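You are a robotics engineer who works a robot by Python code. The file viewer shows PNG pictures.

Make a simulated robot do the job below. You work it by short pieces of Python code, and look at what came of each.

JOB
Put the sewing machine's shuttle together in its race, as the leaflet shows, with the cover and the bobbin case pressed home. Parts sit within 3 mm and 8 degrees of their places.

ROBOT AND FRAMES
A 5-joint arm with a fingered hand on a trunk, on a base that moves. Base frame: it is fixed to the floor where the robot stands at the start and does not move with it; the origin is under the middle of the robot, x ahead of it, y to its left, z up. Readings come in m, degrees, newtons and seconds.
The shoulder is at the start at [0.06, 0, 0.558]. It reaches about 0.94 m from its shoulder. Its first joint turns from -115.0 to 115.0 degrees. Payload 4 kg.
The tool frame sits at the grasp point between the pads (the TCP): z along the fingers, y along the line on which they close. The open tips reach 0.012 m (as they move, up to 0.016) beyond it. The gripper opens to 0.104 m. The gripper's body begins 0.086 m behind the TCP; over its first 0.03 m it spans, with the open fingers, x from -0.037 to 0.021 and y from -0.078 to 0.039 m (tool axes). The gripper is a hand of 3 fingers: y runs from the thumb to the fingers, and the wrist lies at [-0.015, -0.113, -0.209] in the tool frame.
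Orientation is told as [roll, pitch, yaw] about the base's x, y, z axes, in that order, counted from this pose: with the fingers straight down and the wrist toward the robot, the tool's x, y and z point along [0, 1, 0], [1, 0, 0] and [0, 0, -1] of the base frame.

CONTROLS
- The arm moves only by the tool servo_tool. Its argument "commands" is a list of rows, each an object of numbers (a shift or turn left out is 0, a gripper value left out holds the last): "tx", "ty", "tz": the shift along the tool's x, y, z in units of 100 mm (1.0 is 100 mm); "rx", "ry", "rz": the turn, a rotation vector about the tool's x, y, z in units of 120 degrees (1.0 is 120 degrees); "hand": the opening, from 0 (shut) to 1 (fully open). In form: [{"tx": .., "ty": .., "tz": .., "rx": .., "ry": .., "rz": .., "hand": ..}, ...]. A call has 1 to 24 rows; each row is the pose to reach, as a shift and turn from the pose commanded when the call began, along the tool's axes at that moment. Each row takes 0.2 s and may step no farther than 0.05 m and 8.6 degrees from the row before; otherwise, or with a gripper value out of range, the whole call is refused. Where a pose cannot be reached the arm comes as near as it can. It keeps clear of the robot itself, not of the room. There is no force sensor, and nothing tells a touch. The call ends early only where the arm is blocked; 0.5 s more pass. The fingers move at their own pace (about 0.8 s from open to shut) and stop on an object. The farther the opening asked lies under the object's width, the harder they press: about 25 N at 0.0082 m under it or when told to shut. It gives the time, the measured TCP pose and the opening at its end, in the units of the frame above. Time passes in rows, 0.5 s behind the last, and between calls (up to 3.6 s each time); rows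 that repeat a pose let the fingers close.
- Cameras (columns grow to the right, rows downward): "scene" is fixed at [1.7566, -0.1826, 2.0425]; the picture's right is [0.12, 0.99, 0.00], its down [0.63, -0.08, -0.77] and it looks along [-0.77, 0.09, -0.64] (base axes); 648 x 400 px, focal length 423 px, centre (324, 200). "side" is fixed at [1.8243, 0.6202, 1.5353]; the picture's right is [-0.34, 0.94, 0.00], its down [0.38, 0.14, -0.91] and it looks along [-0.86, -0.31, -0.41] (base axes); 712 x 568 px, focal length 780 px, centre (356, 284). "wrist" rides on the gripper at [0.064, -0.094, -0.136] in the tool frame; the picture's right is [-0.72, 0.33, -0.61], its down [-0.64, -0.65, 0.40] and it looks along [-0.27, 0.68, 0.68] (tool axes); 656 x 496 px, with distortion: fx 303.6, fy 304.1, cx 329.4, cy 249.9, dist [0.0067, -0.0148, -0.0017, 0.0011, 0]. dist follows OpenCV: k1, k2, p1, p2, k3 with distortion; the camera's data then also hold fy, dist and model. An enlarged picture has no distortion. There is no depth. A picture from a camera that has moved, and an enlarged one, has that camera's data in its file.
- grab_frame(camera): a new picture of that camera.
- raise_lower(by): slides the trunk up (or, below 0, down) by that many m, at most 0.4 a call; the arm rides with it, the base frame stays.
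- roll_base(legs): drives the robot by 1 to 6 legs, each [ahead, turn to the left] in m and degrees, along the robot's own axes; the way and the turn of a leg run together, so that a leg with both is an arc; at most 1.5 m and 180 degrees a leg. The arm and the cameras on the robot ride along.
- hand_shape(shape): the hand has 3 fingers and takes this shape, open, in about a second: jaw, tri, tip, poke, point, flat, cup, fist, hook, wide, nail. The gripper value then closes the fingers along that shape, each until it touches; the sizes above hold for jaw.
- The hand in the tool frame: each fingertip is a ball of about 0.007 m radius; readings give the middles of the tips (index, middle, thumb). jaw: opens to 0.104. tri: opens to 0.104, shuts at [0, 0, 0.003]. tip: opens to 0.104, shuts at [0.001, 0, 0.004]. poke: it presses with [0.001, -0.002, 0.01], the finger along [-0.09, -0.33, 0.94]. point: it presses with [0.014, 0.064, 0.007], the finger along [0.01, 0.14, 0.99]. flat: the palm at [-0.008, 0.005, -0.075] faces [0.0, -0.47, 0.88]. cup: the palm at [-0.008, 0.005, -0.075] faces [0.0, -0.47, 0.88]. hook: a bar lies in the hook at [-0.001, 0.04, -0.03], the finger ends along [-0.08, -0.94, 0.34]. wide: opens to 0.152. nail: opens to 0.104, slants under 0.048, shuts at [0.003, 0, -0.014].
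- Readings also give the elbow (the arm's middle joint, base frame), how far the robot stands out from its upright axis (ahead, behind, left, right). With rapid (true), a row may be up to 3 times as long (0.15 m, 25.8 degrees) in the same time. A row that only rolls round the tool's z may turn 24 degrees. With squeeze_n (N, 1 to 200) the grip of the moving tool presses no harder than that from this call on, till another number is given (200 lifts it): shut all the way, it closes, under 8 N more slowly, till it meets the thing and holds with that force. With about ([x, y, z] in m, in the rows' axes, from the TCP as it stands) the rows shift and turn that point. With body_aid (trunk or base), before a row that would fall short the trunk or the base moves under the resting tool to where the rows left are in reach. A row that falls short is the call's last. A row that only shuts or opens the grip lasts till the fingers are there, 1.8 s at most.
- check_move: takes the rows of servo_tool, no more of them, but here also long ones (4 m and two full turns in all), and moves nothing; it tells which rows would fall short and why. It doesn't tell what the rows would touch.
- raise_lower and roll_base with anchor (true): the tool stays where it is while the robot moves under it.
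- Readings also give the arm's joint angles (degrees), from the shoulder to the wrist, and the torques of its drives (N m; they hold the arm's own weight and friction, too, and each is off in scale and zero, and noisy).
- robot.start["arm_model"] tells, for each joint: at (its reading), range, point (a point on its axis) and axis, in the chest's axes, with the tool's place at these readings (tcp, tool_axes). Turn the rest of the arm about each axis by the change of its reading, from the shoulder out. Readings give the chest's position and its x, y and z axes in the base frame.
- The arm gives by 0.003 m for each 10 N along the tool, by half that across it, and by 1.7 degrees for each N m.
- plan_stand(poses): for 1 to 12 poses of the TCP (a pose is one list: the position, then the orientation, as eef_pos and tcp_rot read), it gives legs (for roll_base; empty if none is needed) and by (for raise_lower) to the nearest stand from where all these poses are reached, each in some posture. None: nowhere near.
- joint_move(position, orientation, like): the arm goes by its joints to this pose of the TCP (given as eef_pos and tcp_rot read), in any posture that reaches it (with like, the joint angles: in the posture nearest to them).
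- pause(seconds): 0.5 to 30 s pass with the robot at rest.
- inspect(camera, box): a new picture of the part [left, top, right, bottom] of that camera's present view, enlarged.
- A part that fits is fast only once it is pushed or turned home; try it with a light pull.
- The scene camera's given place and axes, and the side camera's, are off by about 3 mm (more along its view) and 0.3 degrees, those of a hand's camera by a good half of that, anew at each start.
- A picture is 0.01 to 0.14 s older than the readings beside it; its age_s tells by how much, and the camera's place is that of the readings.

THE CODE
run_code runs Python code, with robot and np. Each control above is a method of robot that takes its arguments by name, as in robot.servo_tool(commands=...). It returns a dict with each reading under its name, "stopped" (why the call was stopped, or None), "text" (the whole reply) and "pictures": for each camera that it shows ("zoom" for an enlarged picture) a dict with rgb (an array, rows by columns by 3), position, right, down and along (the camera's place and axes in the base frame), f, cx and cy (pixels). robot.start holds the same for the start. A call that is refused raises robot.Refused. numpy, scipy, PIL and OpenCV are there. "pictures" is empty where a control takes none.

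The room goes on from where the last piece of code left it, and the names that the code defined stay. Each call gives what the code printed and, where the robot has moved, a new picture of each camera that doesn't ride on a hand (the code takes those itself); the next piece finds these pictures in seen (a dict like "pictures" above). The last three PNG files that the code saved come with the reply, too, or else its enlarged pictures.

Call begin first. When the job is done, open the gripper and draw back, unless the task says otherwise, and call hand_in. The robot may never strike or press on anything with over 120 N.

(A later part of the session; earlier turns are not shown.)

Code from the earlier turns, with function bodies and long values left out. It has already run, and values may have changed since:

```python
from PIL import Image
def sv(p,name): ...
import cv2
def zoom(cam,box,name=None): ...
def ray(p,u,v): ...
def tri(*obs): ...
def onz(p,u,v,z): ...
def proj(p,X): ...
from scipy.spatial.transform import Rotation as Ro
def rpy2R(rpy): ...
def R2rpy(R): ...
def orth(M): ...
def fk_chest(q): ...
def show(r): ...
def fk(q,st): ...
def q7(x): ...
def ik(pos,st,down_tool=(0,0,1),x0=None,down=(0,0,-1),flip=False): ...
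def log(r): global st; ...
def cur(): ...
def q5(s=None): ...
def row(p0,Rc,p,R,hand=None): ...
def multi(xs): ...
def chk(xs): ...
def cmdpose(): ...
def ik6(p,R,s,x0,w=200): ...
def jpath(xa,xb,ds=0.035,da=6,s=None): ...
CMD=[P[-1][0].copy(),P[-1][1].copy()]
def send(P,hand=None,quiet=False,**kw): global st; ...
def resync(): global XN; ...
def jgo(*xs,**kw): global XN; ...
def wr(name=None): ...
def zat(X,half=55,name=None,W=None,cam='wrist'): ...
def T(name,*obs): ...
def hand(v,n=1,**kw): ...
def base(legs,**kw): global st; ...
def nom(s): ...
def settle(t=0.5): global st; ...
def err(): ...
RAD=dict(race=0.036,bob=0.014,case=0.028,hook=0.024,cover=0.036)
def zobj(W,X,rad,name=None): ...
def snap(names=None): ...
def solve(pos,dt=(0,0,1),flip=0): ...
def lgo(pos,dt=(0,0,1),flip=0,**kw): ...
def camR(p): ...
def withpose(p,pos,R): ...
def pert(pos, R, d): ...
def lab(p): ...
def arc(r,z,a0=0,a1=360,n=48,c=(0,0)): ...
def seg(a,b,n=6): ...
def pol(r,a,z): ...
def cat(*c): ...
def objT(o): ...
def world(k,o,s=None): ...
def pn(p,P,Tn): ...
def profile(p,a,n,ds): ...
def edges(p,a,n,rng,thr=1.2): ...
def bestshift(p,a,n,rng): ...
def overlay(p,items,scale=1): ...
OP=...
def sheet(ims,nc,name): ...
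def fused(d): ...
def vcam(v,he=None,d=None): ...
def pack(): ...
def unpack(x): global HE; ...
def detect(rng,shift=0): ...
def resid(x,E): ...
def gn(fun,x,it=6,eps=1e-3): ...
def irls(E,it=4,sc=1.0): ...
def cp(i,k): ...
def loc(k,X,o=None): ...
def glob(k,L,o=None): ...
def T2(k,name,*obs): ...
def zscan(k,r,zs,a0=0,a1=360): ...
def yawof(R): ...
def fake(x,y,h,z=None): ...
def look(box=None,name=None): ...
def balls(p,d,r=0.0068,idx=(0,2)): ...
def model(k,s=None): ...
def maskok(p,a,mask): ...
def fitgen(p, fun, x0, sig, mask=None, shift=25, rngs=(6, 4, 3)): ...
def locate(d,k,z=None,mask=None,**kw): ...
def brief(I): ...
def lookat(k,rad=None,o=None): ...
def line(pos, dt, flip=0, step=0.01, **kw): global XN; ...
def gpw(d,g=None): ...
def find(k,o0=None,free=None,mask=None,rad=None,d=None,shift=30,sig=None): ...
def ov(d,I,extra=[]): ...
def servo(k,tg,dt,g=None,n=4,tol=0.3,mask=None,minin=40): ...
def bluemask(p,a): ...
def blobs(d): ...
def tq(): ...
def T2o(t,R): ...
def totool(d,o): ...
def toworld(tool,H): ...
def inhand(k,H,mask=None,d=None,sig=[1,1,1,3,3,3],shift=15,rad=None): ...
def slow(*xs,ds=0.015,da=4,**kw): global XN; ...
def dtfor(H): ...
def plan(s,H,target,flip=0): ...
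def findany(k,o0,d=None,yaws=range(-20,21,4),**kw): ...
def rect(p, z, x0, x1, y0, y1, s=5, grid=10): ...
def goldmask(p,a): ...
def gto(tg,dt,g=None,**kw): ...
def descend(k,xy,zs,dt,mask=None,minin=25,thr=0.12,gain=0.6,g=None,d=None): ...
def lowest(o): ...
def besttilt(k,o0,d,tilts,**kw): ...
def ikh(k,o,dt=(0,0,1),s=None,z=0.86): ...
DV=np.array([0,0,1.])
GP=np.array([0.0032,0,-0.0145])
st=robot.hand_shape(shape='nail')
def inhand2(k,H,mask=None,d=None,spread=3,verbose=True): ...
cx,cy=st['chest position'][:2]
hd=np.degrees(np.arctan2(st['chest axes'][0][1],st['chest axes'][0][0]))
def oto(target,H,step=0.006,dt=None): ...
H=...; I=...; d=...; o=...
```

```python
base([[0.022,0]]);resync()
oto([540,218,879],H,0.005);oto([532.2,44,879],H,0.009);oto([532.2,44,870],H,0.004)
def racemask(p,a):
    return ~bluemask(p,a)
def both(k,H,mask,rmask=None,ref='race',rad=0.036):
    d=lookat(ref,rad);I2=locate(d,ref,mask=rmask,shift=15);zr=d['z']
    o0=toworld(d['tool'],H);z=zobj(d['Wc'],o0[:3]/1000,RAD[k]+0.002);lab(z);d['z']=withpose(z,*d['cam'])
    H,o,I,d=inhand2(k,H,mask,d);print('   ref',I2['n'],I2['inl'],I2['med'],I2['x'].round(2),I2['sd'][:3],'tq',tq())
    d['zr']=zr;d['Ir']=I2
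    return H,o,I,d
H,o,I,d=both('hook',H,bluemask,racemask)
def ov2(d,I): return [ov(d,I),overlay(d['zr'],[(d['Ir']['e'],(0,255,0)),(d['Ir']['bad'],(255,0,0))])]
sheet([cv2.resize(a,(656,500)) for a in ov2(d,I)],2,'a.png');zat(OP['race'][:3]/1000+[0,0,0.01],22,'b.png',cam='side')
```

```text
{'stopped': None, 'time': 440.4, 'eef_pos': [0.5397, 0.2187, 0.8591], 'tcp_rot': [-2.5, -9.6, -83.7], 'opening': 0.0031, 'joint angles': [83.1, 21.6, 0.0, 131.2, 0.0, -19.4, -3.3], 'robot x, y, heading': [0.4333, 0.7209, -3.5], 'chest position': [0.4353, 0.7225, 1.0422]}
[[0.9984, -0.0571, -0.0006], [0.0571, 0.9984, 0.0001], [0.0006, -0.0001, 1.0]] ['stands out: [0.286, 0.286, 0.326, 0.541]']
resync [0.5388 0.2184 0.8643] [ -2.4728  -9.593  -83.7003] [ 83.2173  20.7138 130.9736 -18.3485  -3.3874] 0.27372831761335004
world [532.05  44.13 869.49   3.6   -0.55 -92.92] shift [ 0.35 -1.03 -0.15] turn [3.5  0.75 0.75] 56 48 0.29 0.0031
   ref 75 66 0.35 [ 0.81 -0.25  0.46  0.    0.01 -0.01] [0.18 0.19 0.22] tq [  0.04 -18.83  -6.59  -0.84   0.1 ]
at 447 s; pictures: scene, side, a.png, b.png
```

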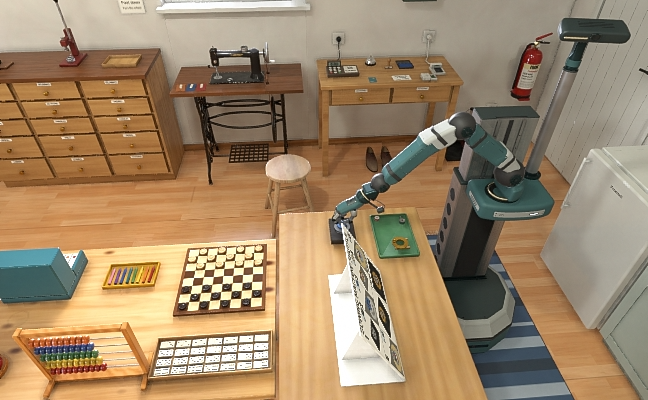

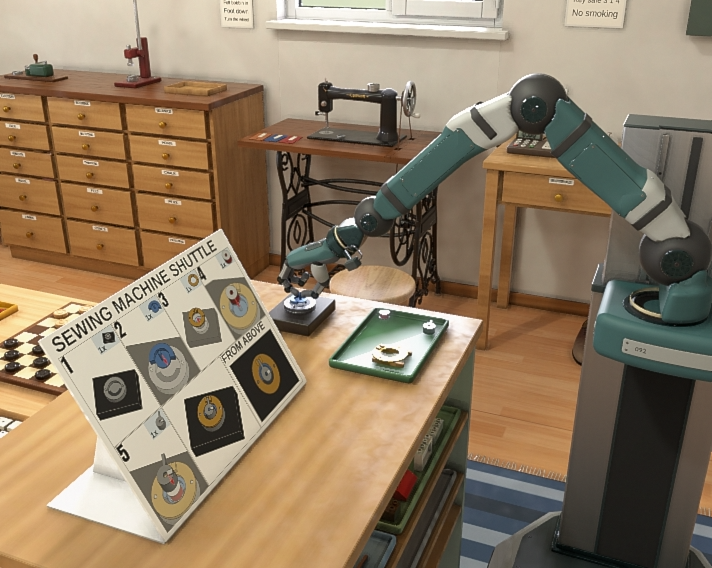

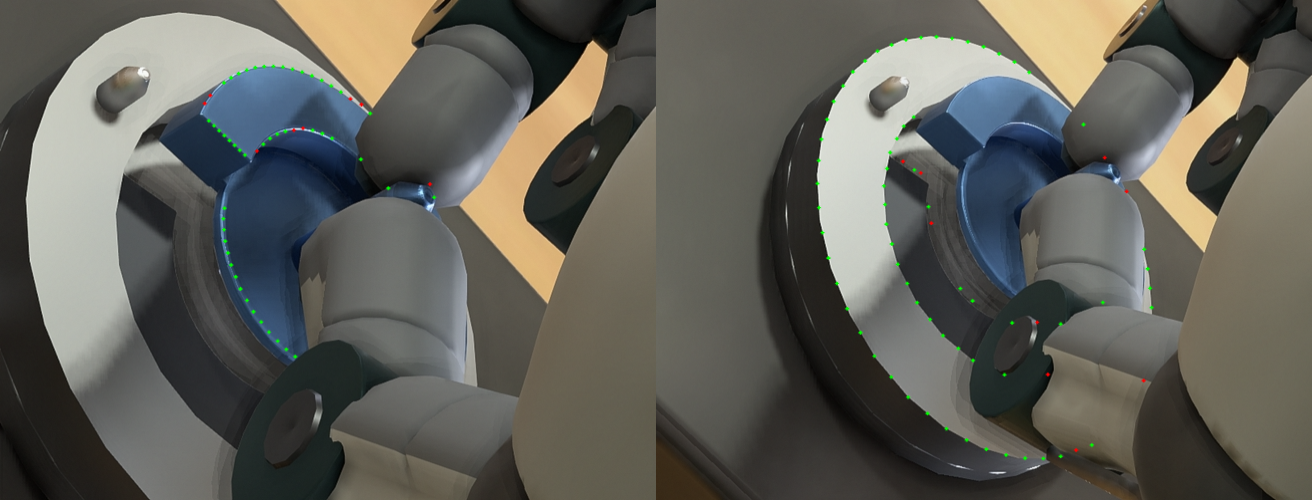

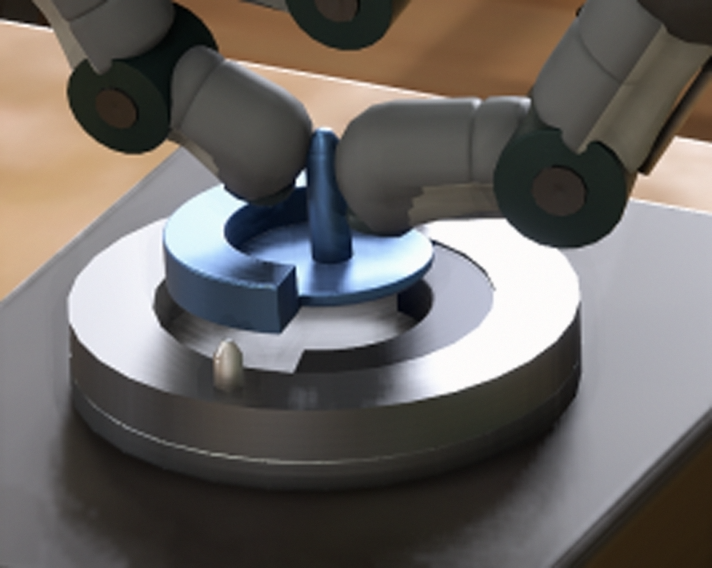

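```python
DN=CMD[1].T@np.array([0,0,-1.])
def bottom(o,k='hook',h=-6.1): return glob(k,[0,0,h],o)*1000
TG=np.array([532.27,44.1])
def stepto(z,gain=0.6):
    global H,o,I,d
    b=bottom(o);e=np.r_[(TG-b[:2])*gain,z-b[2]]/1000
    line(CMD[0]+e,DN,step=0.001)
    H,o,I,d=both('hook',H,bluemask,racemask);print('   bottom',(bottom(o)-OP['race'][:3]).round(2))
for z in (861.5,860.6):
    stepto(z)
sheet([cv2.resize(a,(656,500)) for a in ov2(d,I)],2,'a.png');zat(OP['race'][:3]/1000+[0,0,0.01],22,'b.png',cam='side')
```

```text
world [532.26  44.56 867.58   3.34  -1.96 -93.4 ] shift [ 0.2  -0.41  0.1 ] turn [-0.41  1.21  0.76] 56 55 0.39 0.0031
   ref 73 66 0.32 [-0.13  0.8   0.76 -0.01 -0.   -0.  ] [0.18 0.19 0.22] tq [  0.03 -18.77  -6.6   -0.84   0.09]
   bottom [0.22 1.33 2.34]
world [532.21  44.02 866.65   3.29  -2.25 -93.2 ] shift [0.   0.02 0.06] turn [-0.01  0.33 -0.15] 60 55 0.45 0.0031
   ref 80 67 0.41 [ 0.73  0.2   1.01 -0.    0.01 -0.01] [0.18 0.19 0.22] tq [  0.03 -18.49  -6.61  -0.84   0.09]
   bottom [0.2  0.77 1.42]
at 449 s; pictures: scene, side, a.png, b.png
```

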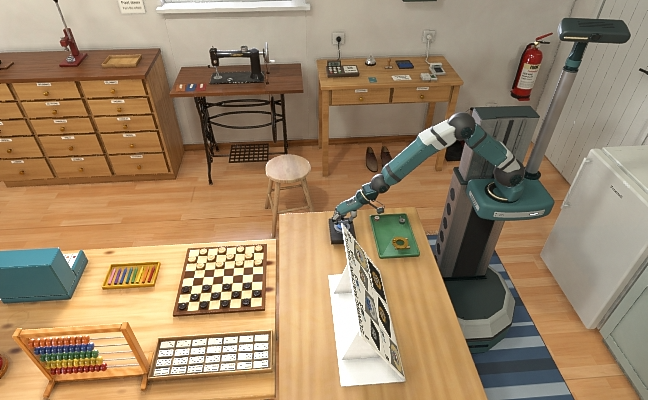

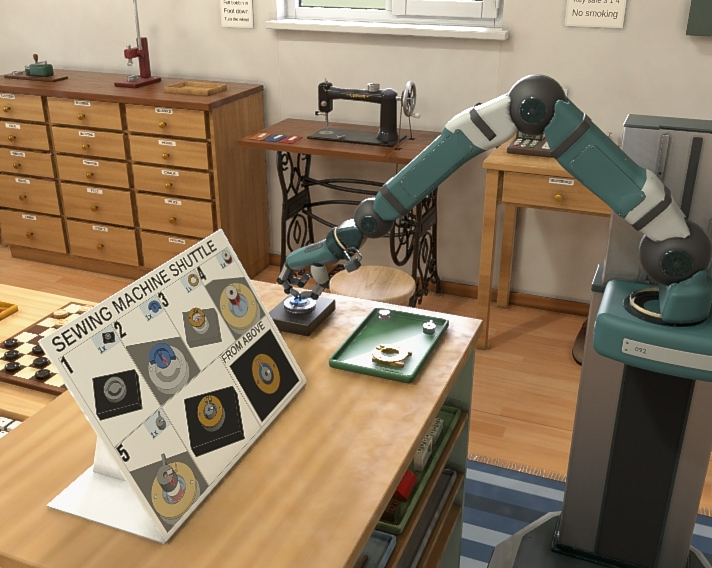

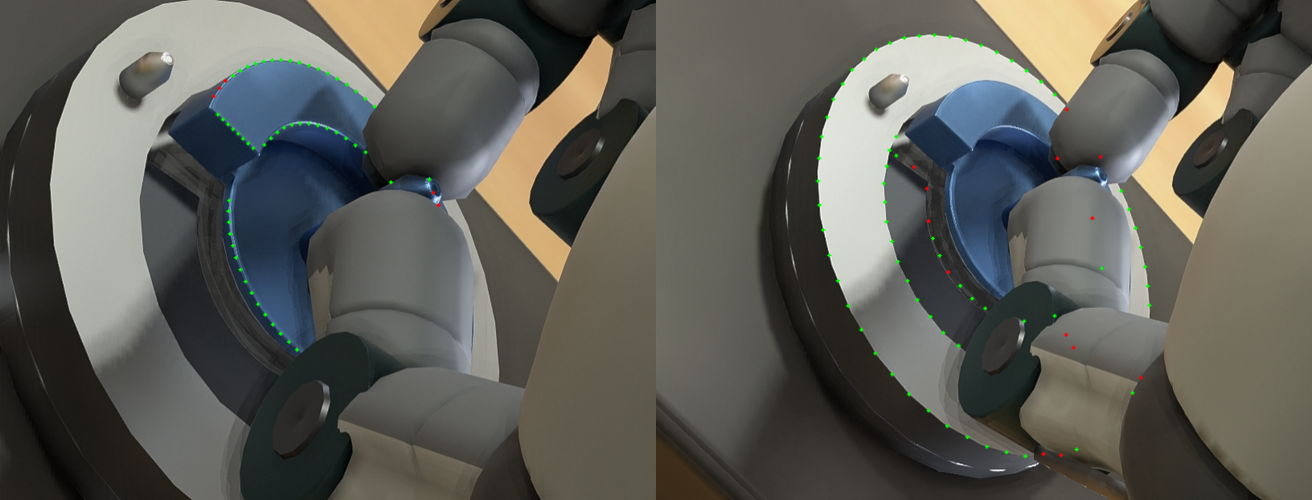

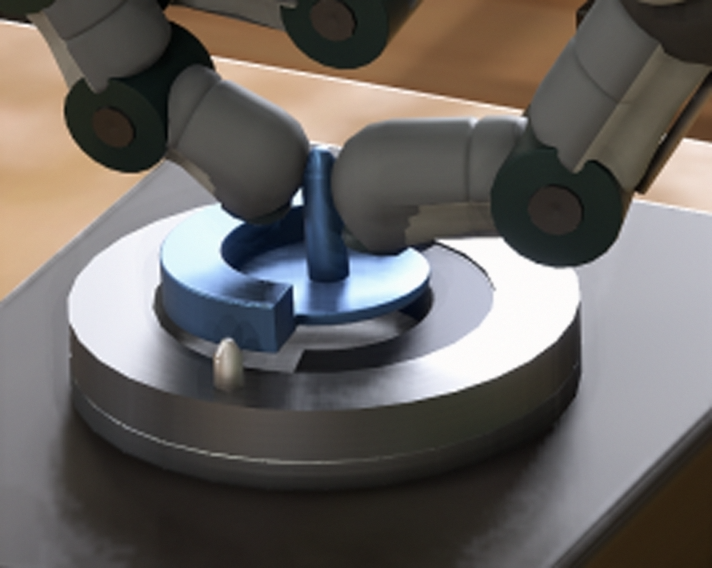

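```python
for z in (859.5,858.4,857.3):
    o_=o.copy();stepto(z)
    if np.abs(o-o_)[3:].max()>3 or abs(tq()[3]+0.84)>0.15:print('touch');break
sheet([cv2.resize(a,(656,500)) for a in ov2(d,I)],2,'a.png');zat(OP['race'][:3]/1000+[0,0,0.01],22,'b.png',cam='side')
```

```text
world [532.23  43.6  865.88   3.29  -1.99 -93.42] shift [-0.    0.02 -0.01] turn [-0.   -0.34  0.17] 58 57 0.41 0.0031
   ref 81 64 0.42 [ 0.21 -0.22  0.41  0.    0.   -0.02] [0.18 0.19 0.22] tq [  0.02 -18.53  -6.65  -0.85   0.08]
   bottom [0.19 0.35 0.64]
world [532.27  44.49 863.98   3.23  -1.28 -93.63] shift [-0.04 -0.09 -0.12] turn [ 0.05 -0.74  0.1 ] 57 56 0.46 0.0031
   ref 64 57 0.43 [ 0.44  0.05  0.43 -0.    0.01 -0.01] [0.18 0.19 0.24] tq [  0.11 -18.68  -6.67  -0.84   0.1 ]
   bottom [ 0.16  1.24 -1.26]
world [532.24  43.52 863.85   3.4   -1.91 -93.43] shift [0.07 0.   0.05] turn [ 0.08  0.65 -0.1 ] 57 57 0.42 0.0031
   ref 66 64 0.25 [ 0.74 -0.32  0.22 -0.    0.01 -0.01] [0.18 0.19 0.22] tq [  0.08 -18.8   -6.47  -0.85   0.09]
   bottom [ 0.19  0.29 -1.38]
at 453 s; pictures: scene, side, a.png, b.png
```

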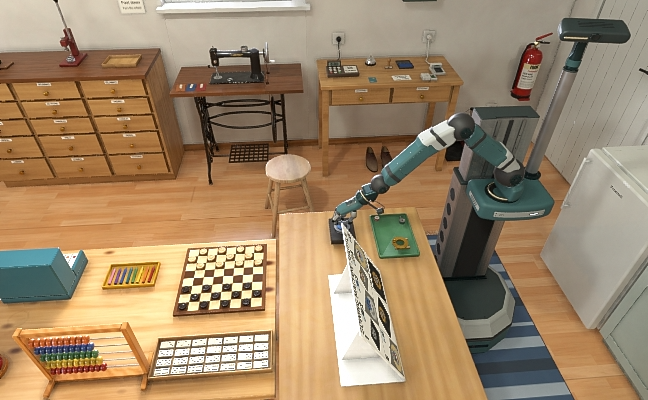

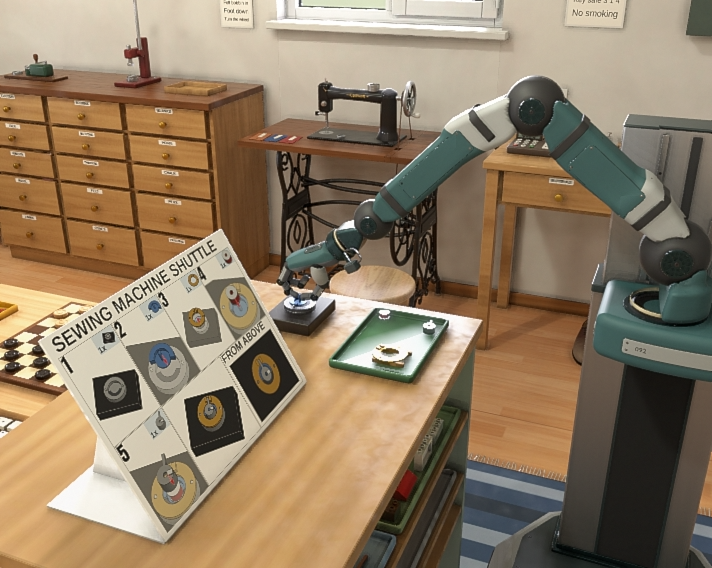

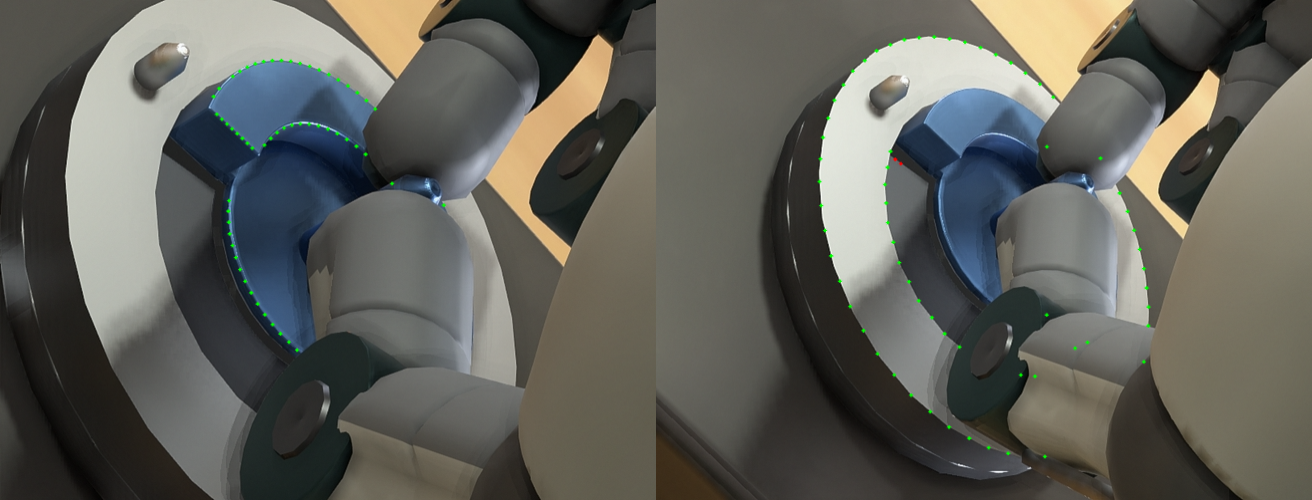

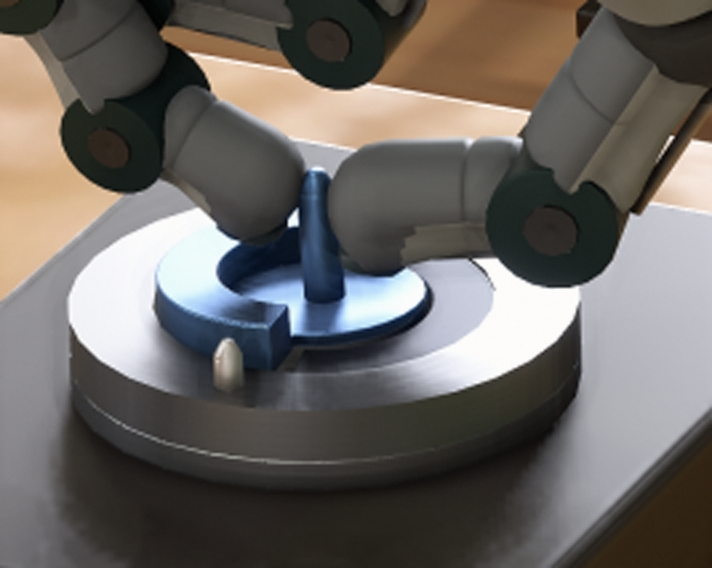

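```python
TG=np.array([532.25,44.1])
for z in (856.2,854.8,853.7):
    o_=o.copy();stepto(z,0.4)
    if np.abs(o-o_)[3:].max()>3 or abs(tq()[3]+0.84)>0.12:print('touch');break
sheet([cv2.resize(a,(656,500)) for a in ov2(d,I)],2,'a.png');zat(OP['race'][:3]/1000+[0,0,0.01],22,'b.png',cam='side')
```

```text
world [532.27  43.4  862.61   3.44  -1.85 -93.51] shift [ 0.03 -0.03 -0.04] turn [ 0.04 -0.04  0.04] 58 58 0.45 0.0031
   ref 69 61 0.37 [-0.45 -0.24  0.41  0.   -0.   -0.01] [0.18 0.19 0.22] tq [  0.04 -18.71  -6.58  -0.84   0.09]
   bottom [ 0.22  0.18 -2.63]
world [532.52  45.06 860.8    2.73  -0.9  -94.26] shift [ 0.23 -0.69 -0.95] turn [-0.51 -1.18  0.6 ] 49 46 0.37 0.0031
   ref 64 52 0.35 [ 0.49  0.12 -0.52 -0.01  0.   -0.  ] [0.18 0.19 0.26] tq [  0.06 -18.76  -6.56  -0.84   0.09]
   bottom [ 0.37  1.76 -4.44]
world [532.31  43.91 858.78   0.77  -0.7  -94.2 ] shift [-0.14  0.18  0.15] turn [-1.93 -0.35 -0.05] 54 53 0.26 0.0031
   ref 60 48 0.46 [-0.19  0.55  0.58  0.    0.02 -0.01] [0.18 0.19 0.26] tq [  0.1  -18.73  -6.51  -0.84   0.09]
   bottom [ 0.14  0.4  -6.48]
at 456 s; pictures: scene, side, a.png, b.png
```

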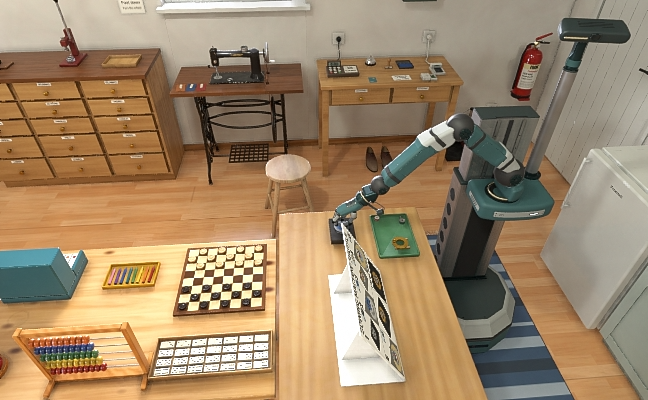

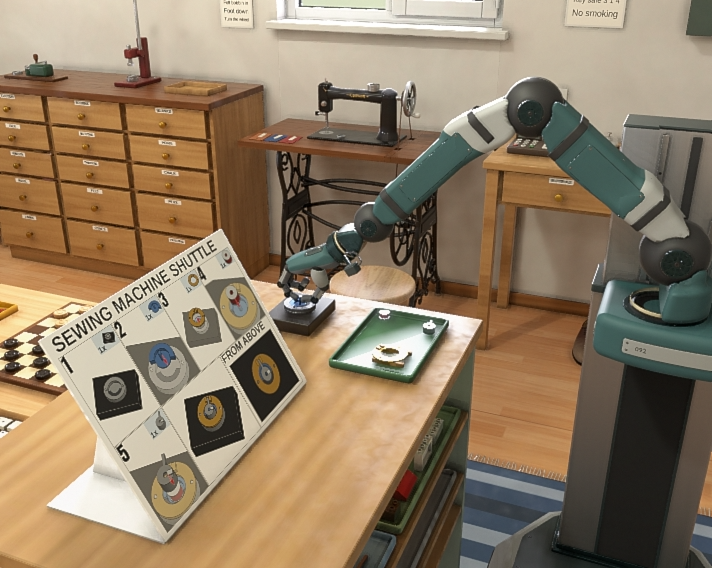

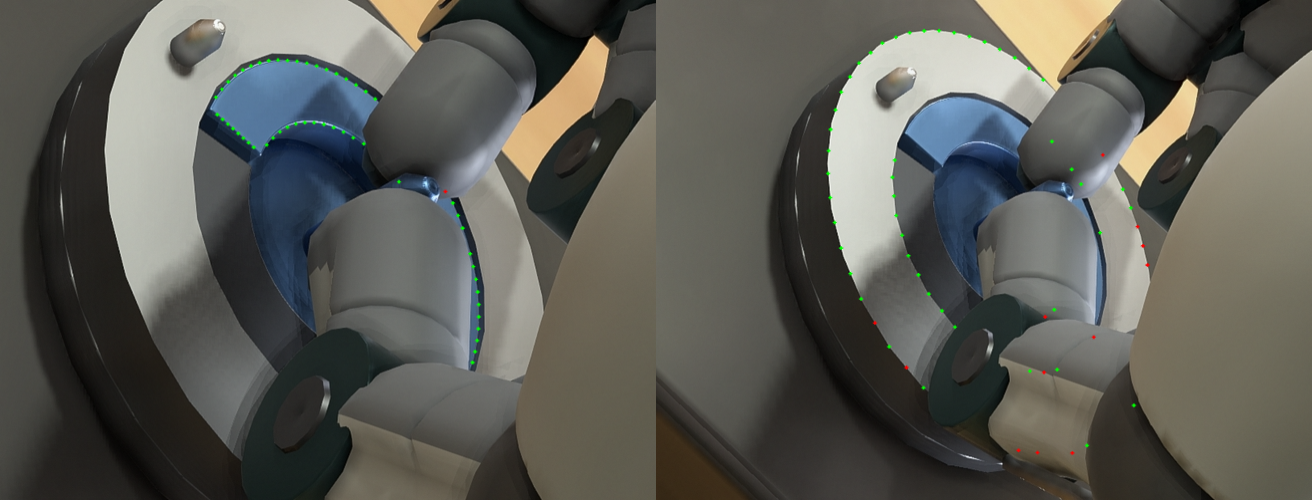

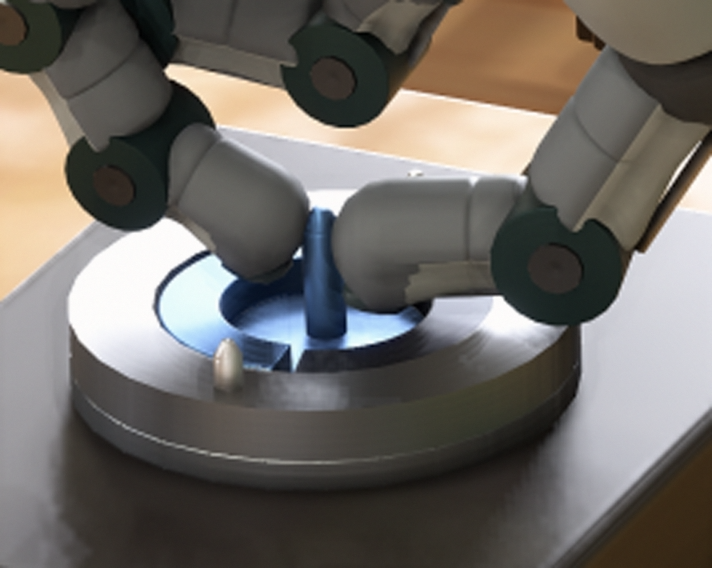

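```python
hand(0.10,2,squeeze_n=200);line(CMD[0]+[0,0,0.02],DN,step=0.004);line(CMD[0]+[0,0,0.04],DN,step=0.01)
lgo([0.50,0.02,0.93],(0,0.45,0.8));hand(0.8,2)
d=lookat('race');I2=locate(d,'race');zr=d['z'];o0=np.array([532.25,43.8,858.4,0,0,-94]);z=zobj(d['Wc'],o0[:3]/1000,0.026);lab(z);d['z']=withpose(z,*d['cam'])
o,I,d=find('hook',o0,d=d,sig=[1,1,1,3,3,3],shift=5,mask=bluemask);print(o-OP['race'],brief(I),brief(I2));OP['hook']=o.copy()
sheet([cv2.resize(a,(656,500)) for a in (ov(d,I),zr['rgb'])],2,'a.png');zat(OP['race'][:3]/1000+[0,0,0.005],22,'b.png',cam='side')
```

```text
ik err 8.628128006120303 [87.7816 73.5314 12.2871 84.8487  6.9623]
[-0.4016 -0.6299 -1.192   0.2613 -0.2176 -0.1905] {'n': 92, 'inl': 90, 'med': 0.23, 'sd': array([0.11, 0.26, 0.35, 0.25, 0.35, 0.28])} {'n': 126, 'inl': 108, 'med': 0.44, 'sd': array([0.23, 0.23, 0.19, 0.06, 0.06, 0.06]), 'x': array([ 0.3303,  0.35  ,  0.4031, -0.0099, -0.0026, -0.0028])}
at 462 s; pictures: scene, side, a.png, b.png
```

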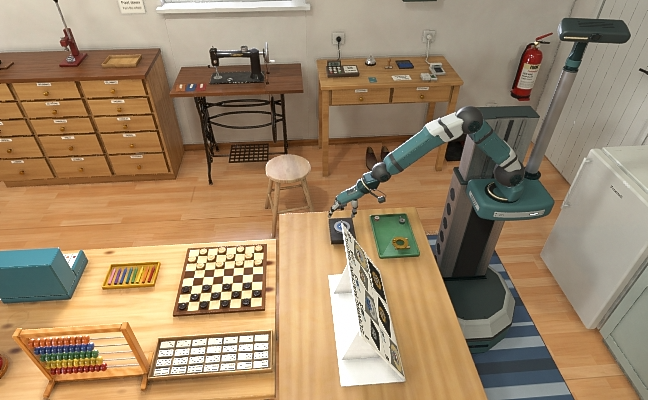

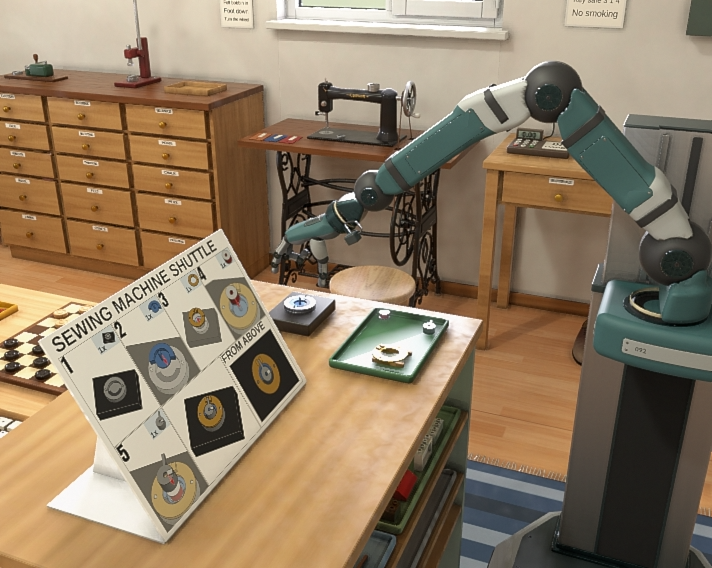

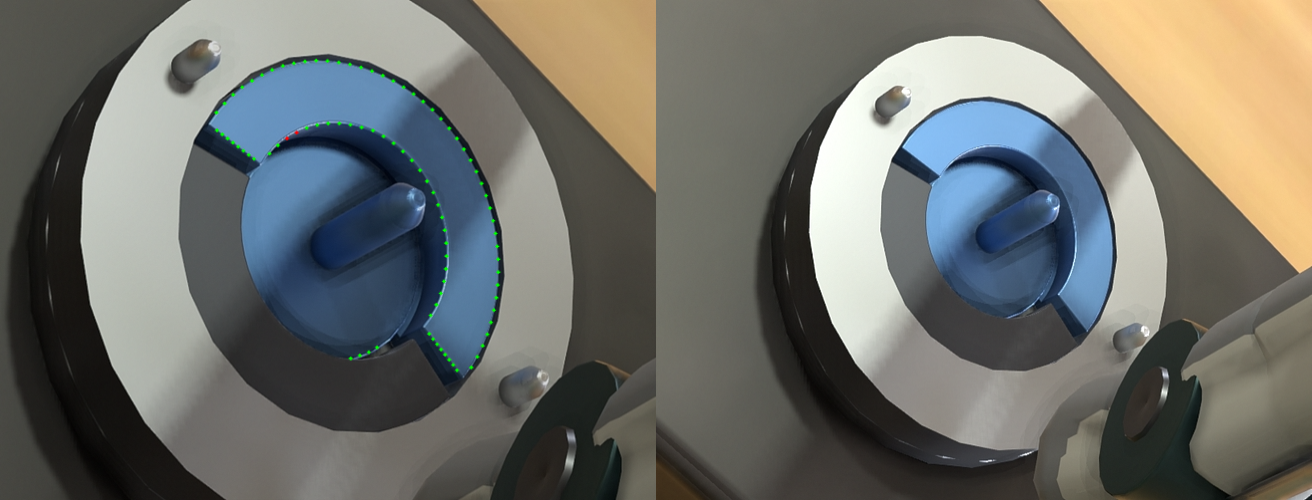

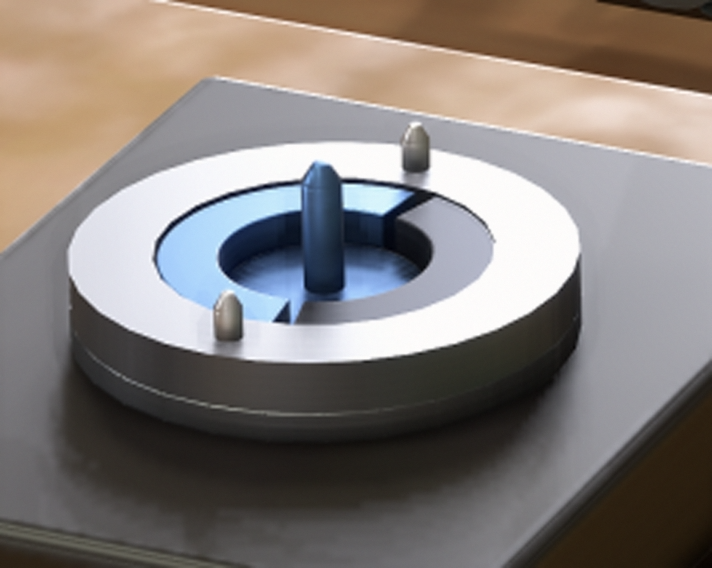

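```python
line([0.50,0.28,0.94],DV,step=0.025)
base([[0.215,0]]);resync()
st=robot.hand_shape(shape='tri')
for v in (0.62,0.66,0.60,0.69):
    hand(v,2);print(st['opening'],st['fingertips'])
print(ikh('c',OP['cover']))
```

```text
{'stopped': None, 'time': 466.5, 'eef_pos': [0.7142, 0.2687, 0.9386], 'tcp_rot': [-0.1, 0.0, -91.1], 'opening': 0.0834, 'joint angles': [88.1, 2.8, 0.0, 134.1, 0.0, 6.0, -0.3], 'robot x, y, heading': [0.6497, 0.7114, -3.4], 'chest position': [0.6488, 0.7095, 1.0433]}
[[0.9983, -0.0582, 0.0008], [0.0582, 0.9983, 0.0], [-0.0008, 0.0, 1.0]] ['stands out: [0.286, 0.286, 0.326, 0.495]']
resync [0.7142 0.2681 0.943 ] [ -0.2025  -0.1239 -91.1476] [ 87.9323   2.2465 133.7681   6.86    -0.2434] 0.4578961930566364
0.0652 [[0.0074, 0.0391, 0.0035], [-0.0093, 0.04, 0.0046], [-0.0001, -0.0401, 0.0028]]
0.0693 [[0.0078, 0.0409, 0.004], [-0.008, 0.041, 0.0045], [0.0004, -0.0415, 0.003]]
0.0628 [[0.0082, 0.0378, 0.0051], [-0.0089, 0.0378, 0.0039], [-0.0004, -0.0393, 0.0027]]
0.0725 [[0.0085, 0.0424, 0.0039], [-0.0094, 0.0429, 0.0037], [0.0005, -0.0441, 0.0031]]
(array([ 99.1,  16. , 134.3,  -7.3,  -0. ]), np.float64(-102.4), np.float64(0.0))
at 471 s; pictures: scene, side
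```

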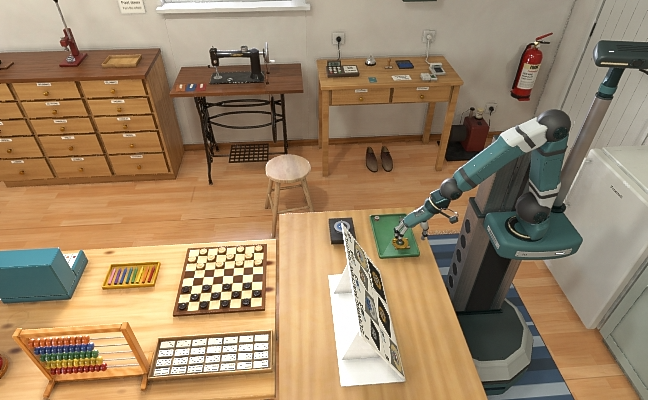

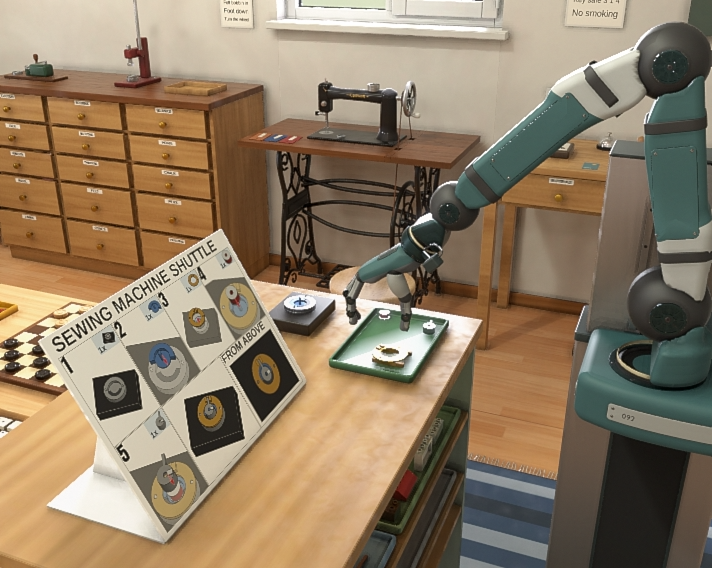

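```python
GP=np.array([-0.0002,0.0008,0.0035]);DC=np.array([0,-0.015,1.])
gto([*OP['cover'][:2],870],DC,step=0.015)
o,I,d=find('cover');print(o-OP['cover'],I['n'],I['inl'])
if I['inl']>70 and np.abs(o-OP['cover'])[:2].max()<2:
    I=locate(d,'cover');d,I=descend('cover',OP['cover'][:2],[855,845,839,836,834.8],DC)
Image.fromarray(ov(d,I,[(balls(d['z'],d,idx=(0,1,2)),(255,255,0))])).save('a.png');zat(OP['cover'][:3]/1000,35,'b.png',cam='side')
```

```text
[ 0.4654 -0.039   0.2628  0.     -0.      0.1102] 112 111
855 [627.98 263.28 854.78] 105 103 0.12 [  0.14 -11.38  -4.92  -0.68   0.08]
845 [628.77 262.82 845.57] 94 91 0.14 [  0.05 -11.61  -4.78  -0.66   0.08]
839 [628.24 262.79 838.05] 89 84 0.15 [  0.06 -11.53  -4.62  -0.68   0.08]
836 [628.23 262.78 836.37] 91 85 0.16 [  0.14 -11.76  -4.57  -0.67   0.08]
834.8 [628.22 262.77 834.7 ] 85 82 0.16 [  0.01 -11.74  -4.58  -0.66   0.08]
at 481 s; pictures: scene, side, a.png, b.png
```

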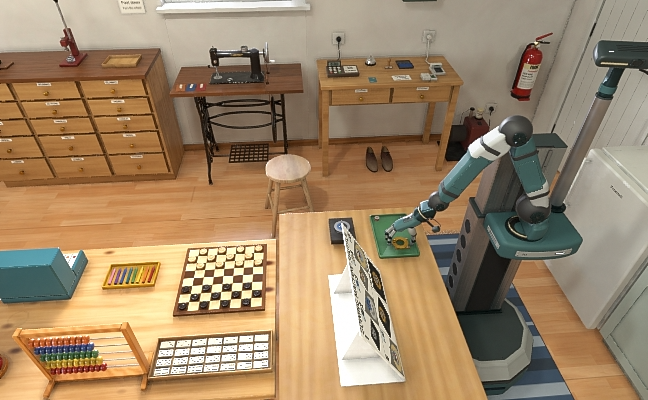

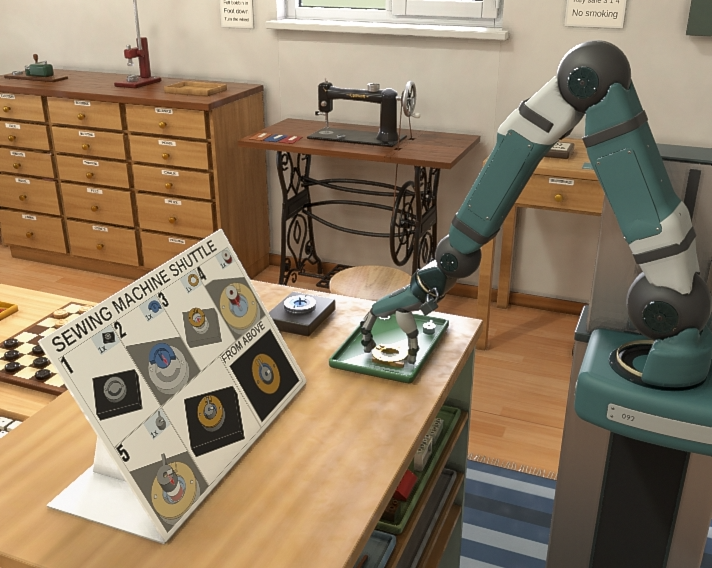

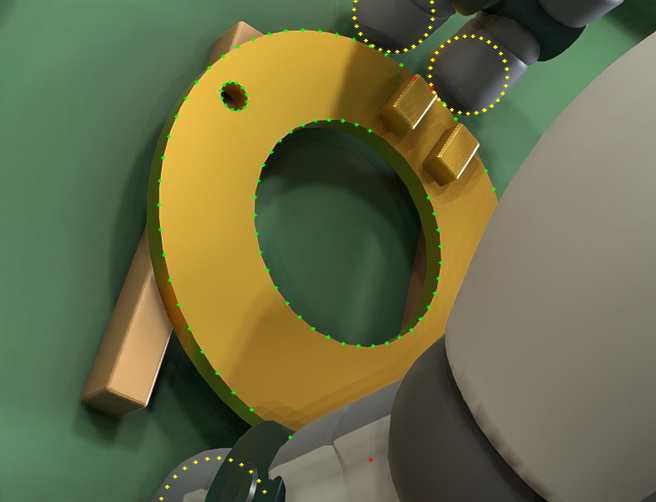

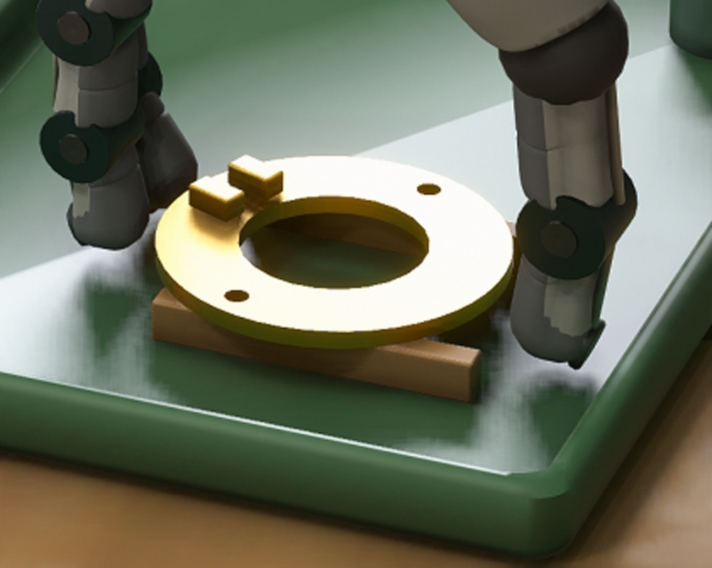

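```python
hand(0,3,squeeze_n=7);print(st['opening'],st['fingertips'],tq())
d=lookat('cover');o,I,d=find('cover',d=d,sig=[3,3,1,5,5,10]);print(o-OP['cover'],I['n'],I['inl']);H=totool(d,o)
line(CMD[0]+[0,0,0.010],DC,step=0.0025)
H,o,I,d=inhand2('cover',H);settle(3);H,o,I,d=inhand2('cover',H);print(st['fingertips'],tq())
print([(H[1].T@(np.array(f)-H[0])*1000).round(1) for f in st['fingertips']])
def stands(H,target,bs):
    cx,cy=st['chest position'][:2];hd=np.degrees(np.arctan2(st['chest axes'][0][1],st['chest axes'][0][0]))
    for b in bs:
        r=plan(fake(cx+b*np.cos(np.radians(hd)),cy+b*np.sin(np.radians(hd)),hd),H,target);print(b,r[0].round(1),round(r[3],2),r[4].round(1))
stands(H,OP['race'],(-0.24,-0.28,-0.32))
Image.fromarray(ov(d,I)).save('a.png');zat(OP['cover'][:3]/1000+[0,0,0.01],35,'b.png',cam='side')
```

```text
0.0578 [[0.0089, 0.0356, 0.0038], [-0.0094, 0.0349, 0.0036], [-0.0007, -0.0368, 0.0027]] [  0.03 -11.62  -4.65  -0.58   0.07]
[ 1.1641  0.9644  0.475  -0.0668 -0.0166  0.2714] 86 77
world [ 630.97  263.11  847.25   -0.6    -1.8  -113.49] shift [-0.01 -0.19 -0.22] turn [-0.14  1.7   0.53] 89 83 0.13 0.0565
world [ 630.99  263.17  847.31   -0.61   -1.84 -113.44] shift [ 0.01 -0.06 -0.06] turn [-0.01  0.05 -0.06] 87 83 0.13 0.0565
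[[0.0092, 0.0348, 0.0045], [-0.0094, 0.0349, 0.0036], [0.0007, -0.037, 0.0029]] [  0.04 -11.57  -4.96  -0.77   0.06]
[array([33.3, 15.6, -2.9]), array([37. , -2.6, -1.4]), array([-35.5,  -6.6,  -1.5])]
-0.24 [82.6 44.3 83.9 14.4 -2.9] 0.0 [532.2  43.6 859.2   0.    0.  -94.8]
-0.28 [79.3 45.4 81.9 15.4 -2.9] 0.0 [532.2  43.6 859.2   0.    0.  -91.5]
-0.32 [76.  46.8 79.1 16.6 -2.9] 0.0 [532.2  43.6 859.2   0.    0.  -88.2]
at 488 s; pictures: scene, side, a.png, b.png
```

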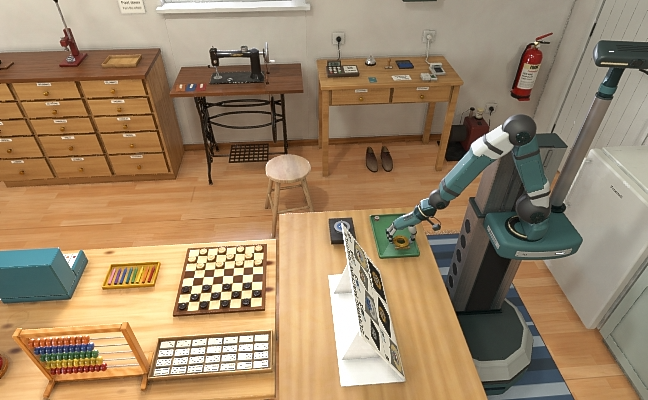

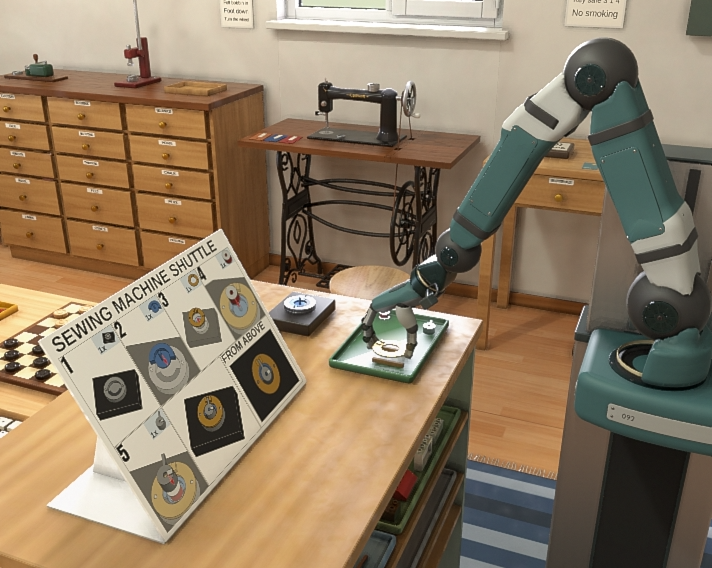

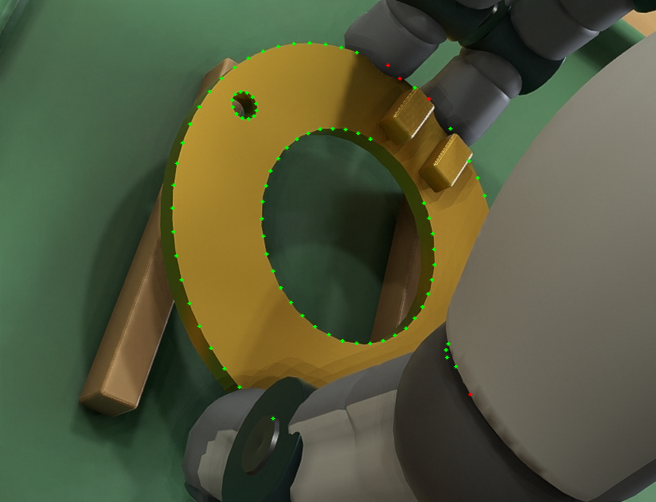

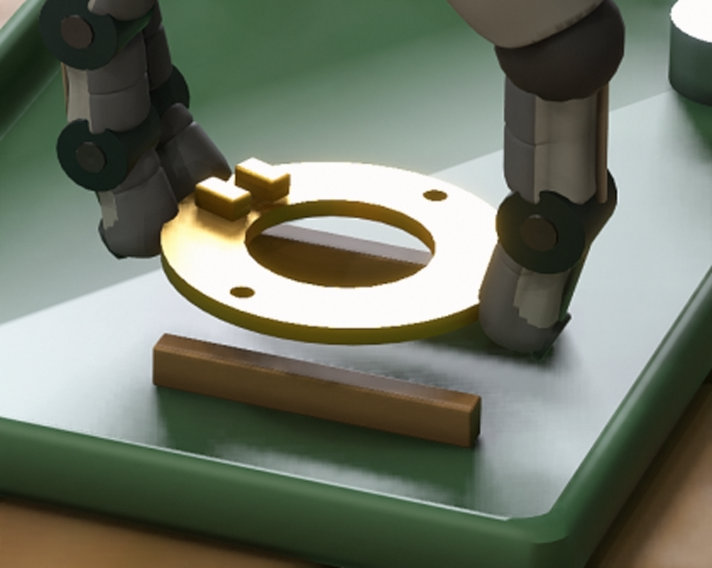

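```python
oto([631,263,868],H,0.005);oto([770,262,868],H,0.012)
H,o,I,d=inhand2('cover',H)
if I['inl']>55:
    base([[-0.265,0]]);resync()
    H,o,I,d=inhand2('cover',H);stands(H,OP['race'],(0,0.02,-0.02))
Image.fromarray(ov(d,I)).save('a.png')
```

```text
world [769.16 262.35 866.75  -0.01   0.37 -92.84] shift [-0.24  0.12  0.2 ] turn [-0.02 -0.47 -0.21] 83 79 0.2 0.0569
{'stopped': None, 'time': 494.5, 'eef_pos': [0.5051, 0.2754, 0.869], 'tcp_rot': [-1.6, -0.3, -81.9], 'opening': 0.0569, 'joint angles': [80.6, 14.3, 0.0, 134.8, 0.0, -6.4, -2.7], 'robot x, y, heading': [0.3865, 0.7303, -3.4], 'chest position': [0.3839, 0.7245, 1.0432]}
[[0.9982, -0.0596, 0.0016], [0.0596, 0.9982, 0.0001], [-0.0016, 0.0, 1.0]] ['stands out: [0.286, 0.286, 0.326, 0.51]']
resync [0.5057 0.2769 0.8736] [ -1.6248  -0.2959 -81.9144] [ 80.4343  13.5888 134.7391  -5.6459  -2.5678] 0.7127429885824448
world [505.41 277.01 871.96  -0.     0.37 -92.93] shift [ 0.04 -0.01 -0.03] turn [-0.05 -0.02  0.03] 86 81 0.14 0.0569
0 [80.4 45.2 82.5 14.9 -2.1] 0.0 [532.2  43.6 859.2   0.    0.  -93.1]
0.02 [82.1 44.7 83.5 14.5 -2.1] 0.0 [532.2  43.6 859.2   0.    0.  -94.8]
-0.02 [78.8 45.9 81.4 15.4 -2.1] 0.0 [532.2  43.6 859.2   0.    0.  -91.5]
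at 495 s; pictures: scene, side, a.png
```

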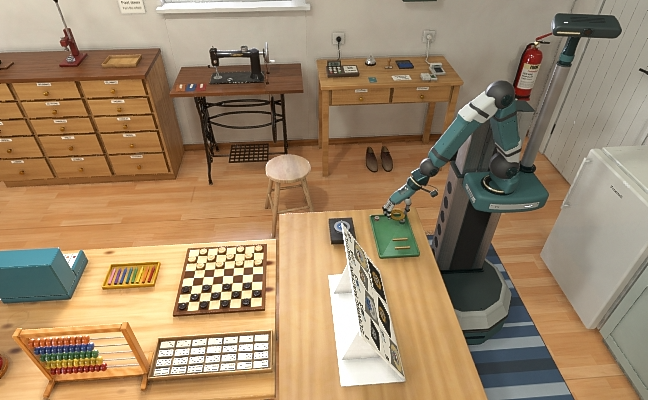

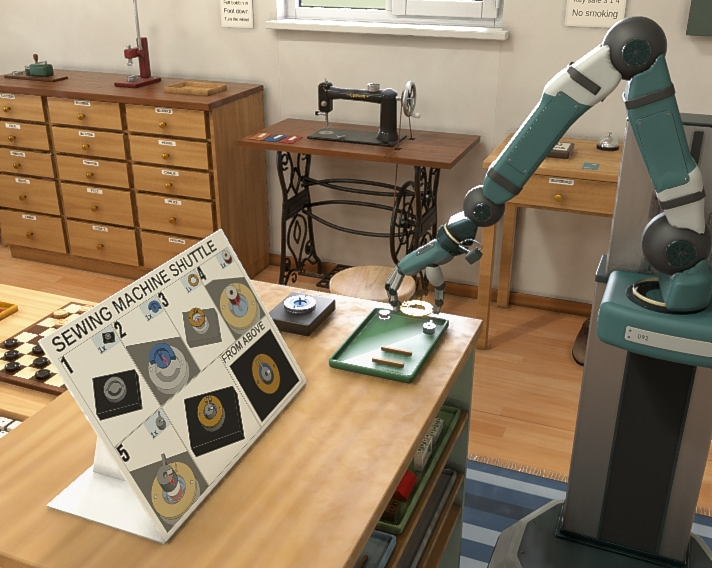

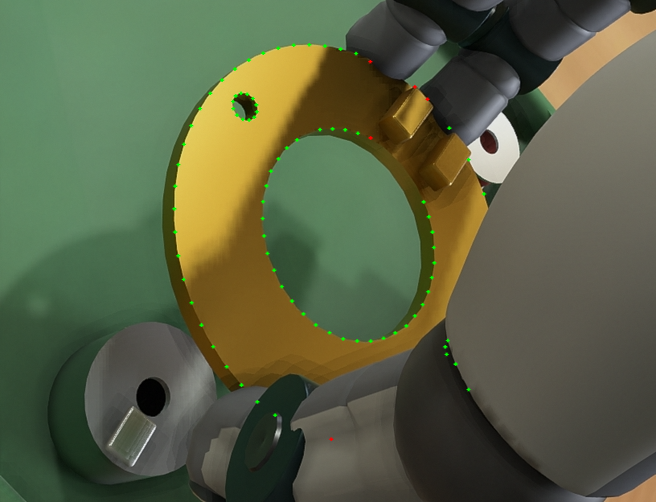

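```python
oto([507,270,888],H,0.005);oto([532.25,43.6,888],H,0.012);oto([532.25,43.6,874],H,0.004)
def notgold(p,a):
    im=np.asarray(p['rgb']).astype(int);m=((im[...,0]>im[...,2]+35)&(im[...,0]>im[...,1]-12)).astype('uint8')
    m=cv2.dilate(cv2.morphologyEx(m,cv2.MORPH_OPEN,np.ones((5,5))),np.ones((7,7)));H_,Wd=m.shape
    return m[np.clip(a[:,1].astype(int),0,H_-1),np.clip(a[:,0].astype(int),0,Wd-1)]==0
H,o,I,d=both('cover',H,None,notgold,rad=0.045)
sheet([cv2.resize(a,(656,500)) for a in ov2(d,I)],2,'a.png');zat(OP['race'][:3]/1000+[0,0,0.01],26,'b.png',cam='side')
```

```text
world [531.55  42.1  873.71  -0.05  -0.07 -93.49] shift [0.05 0.02 0.04] turn [ 0.09 -0.03  0.03] 89 84 0.13 0.0569
   ref 37 35 0.29 [ 0.39 -0.29  0.92  0.    0.   -0.  ] [0.22 0.22 0.36] tq [  0.1  -19.94  -7.25  -0.74   0.09]
at 502 s; pictures: scene, side, a.png, b.png
```

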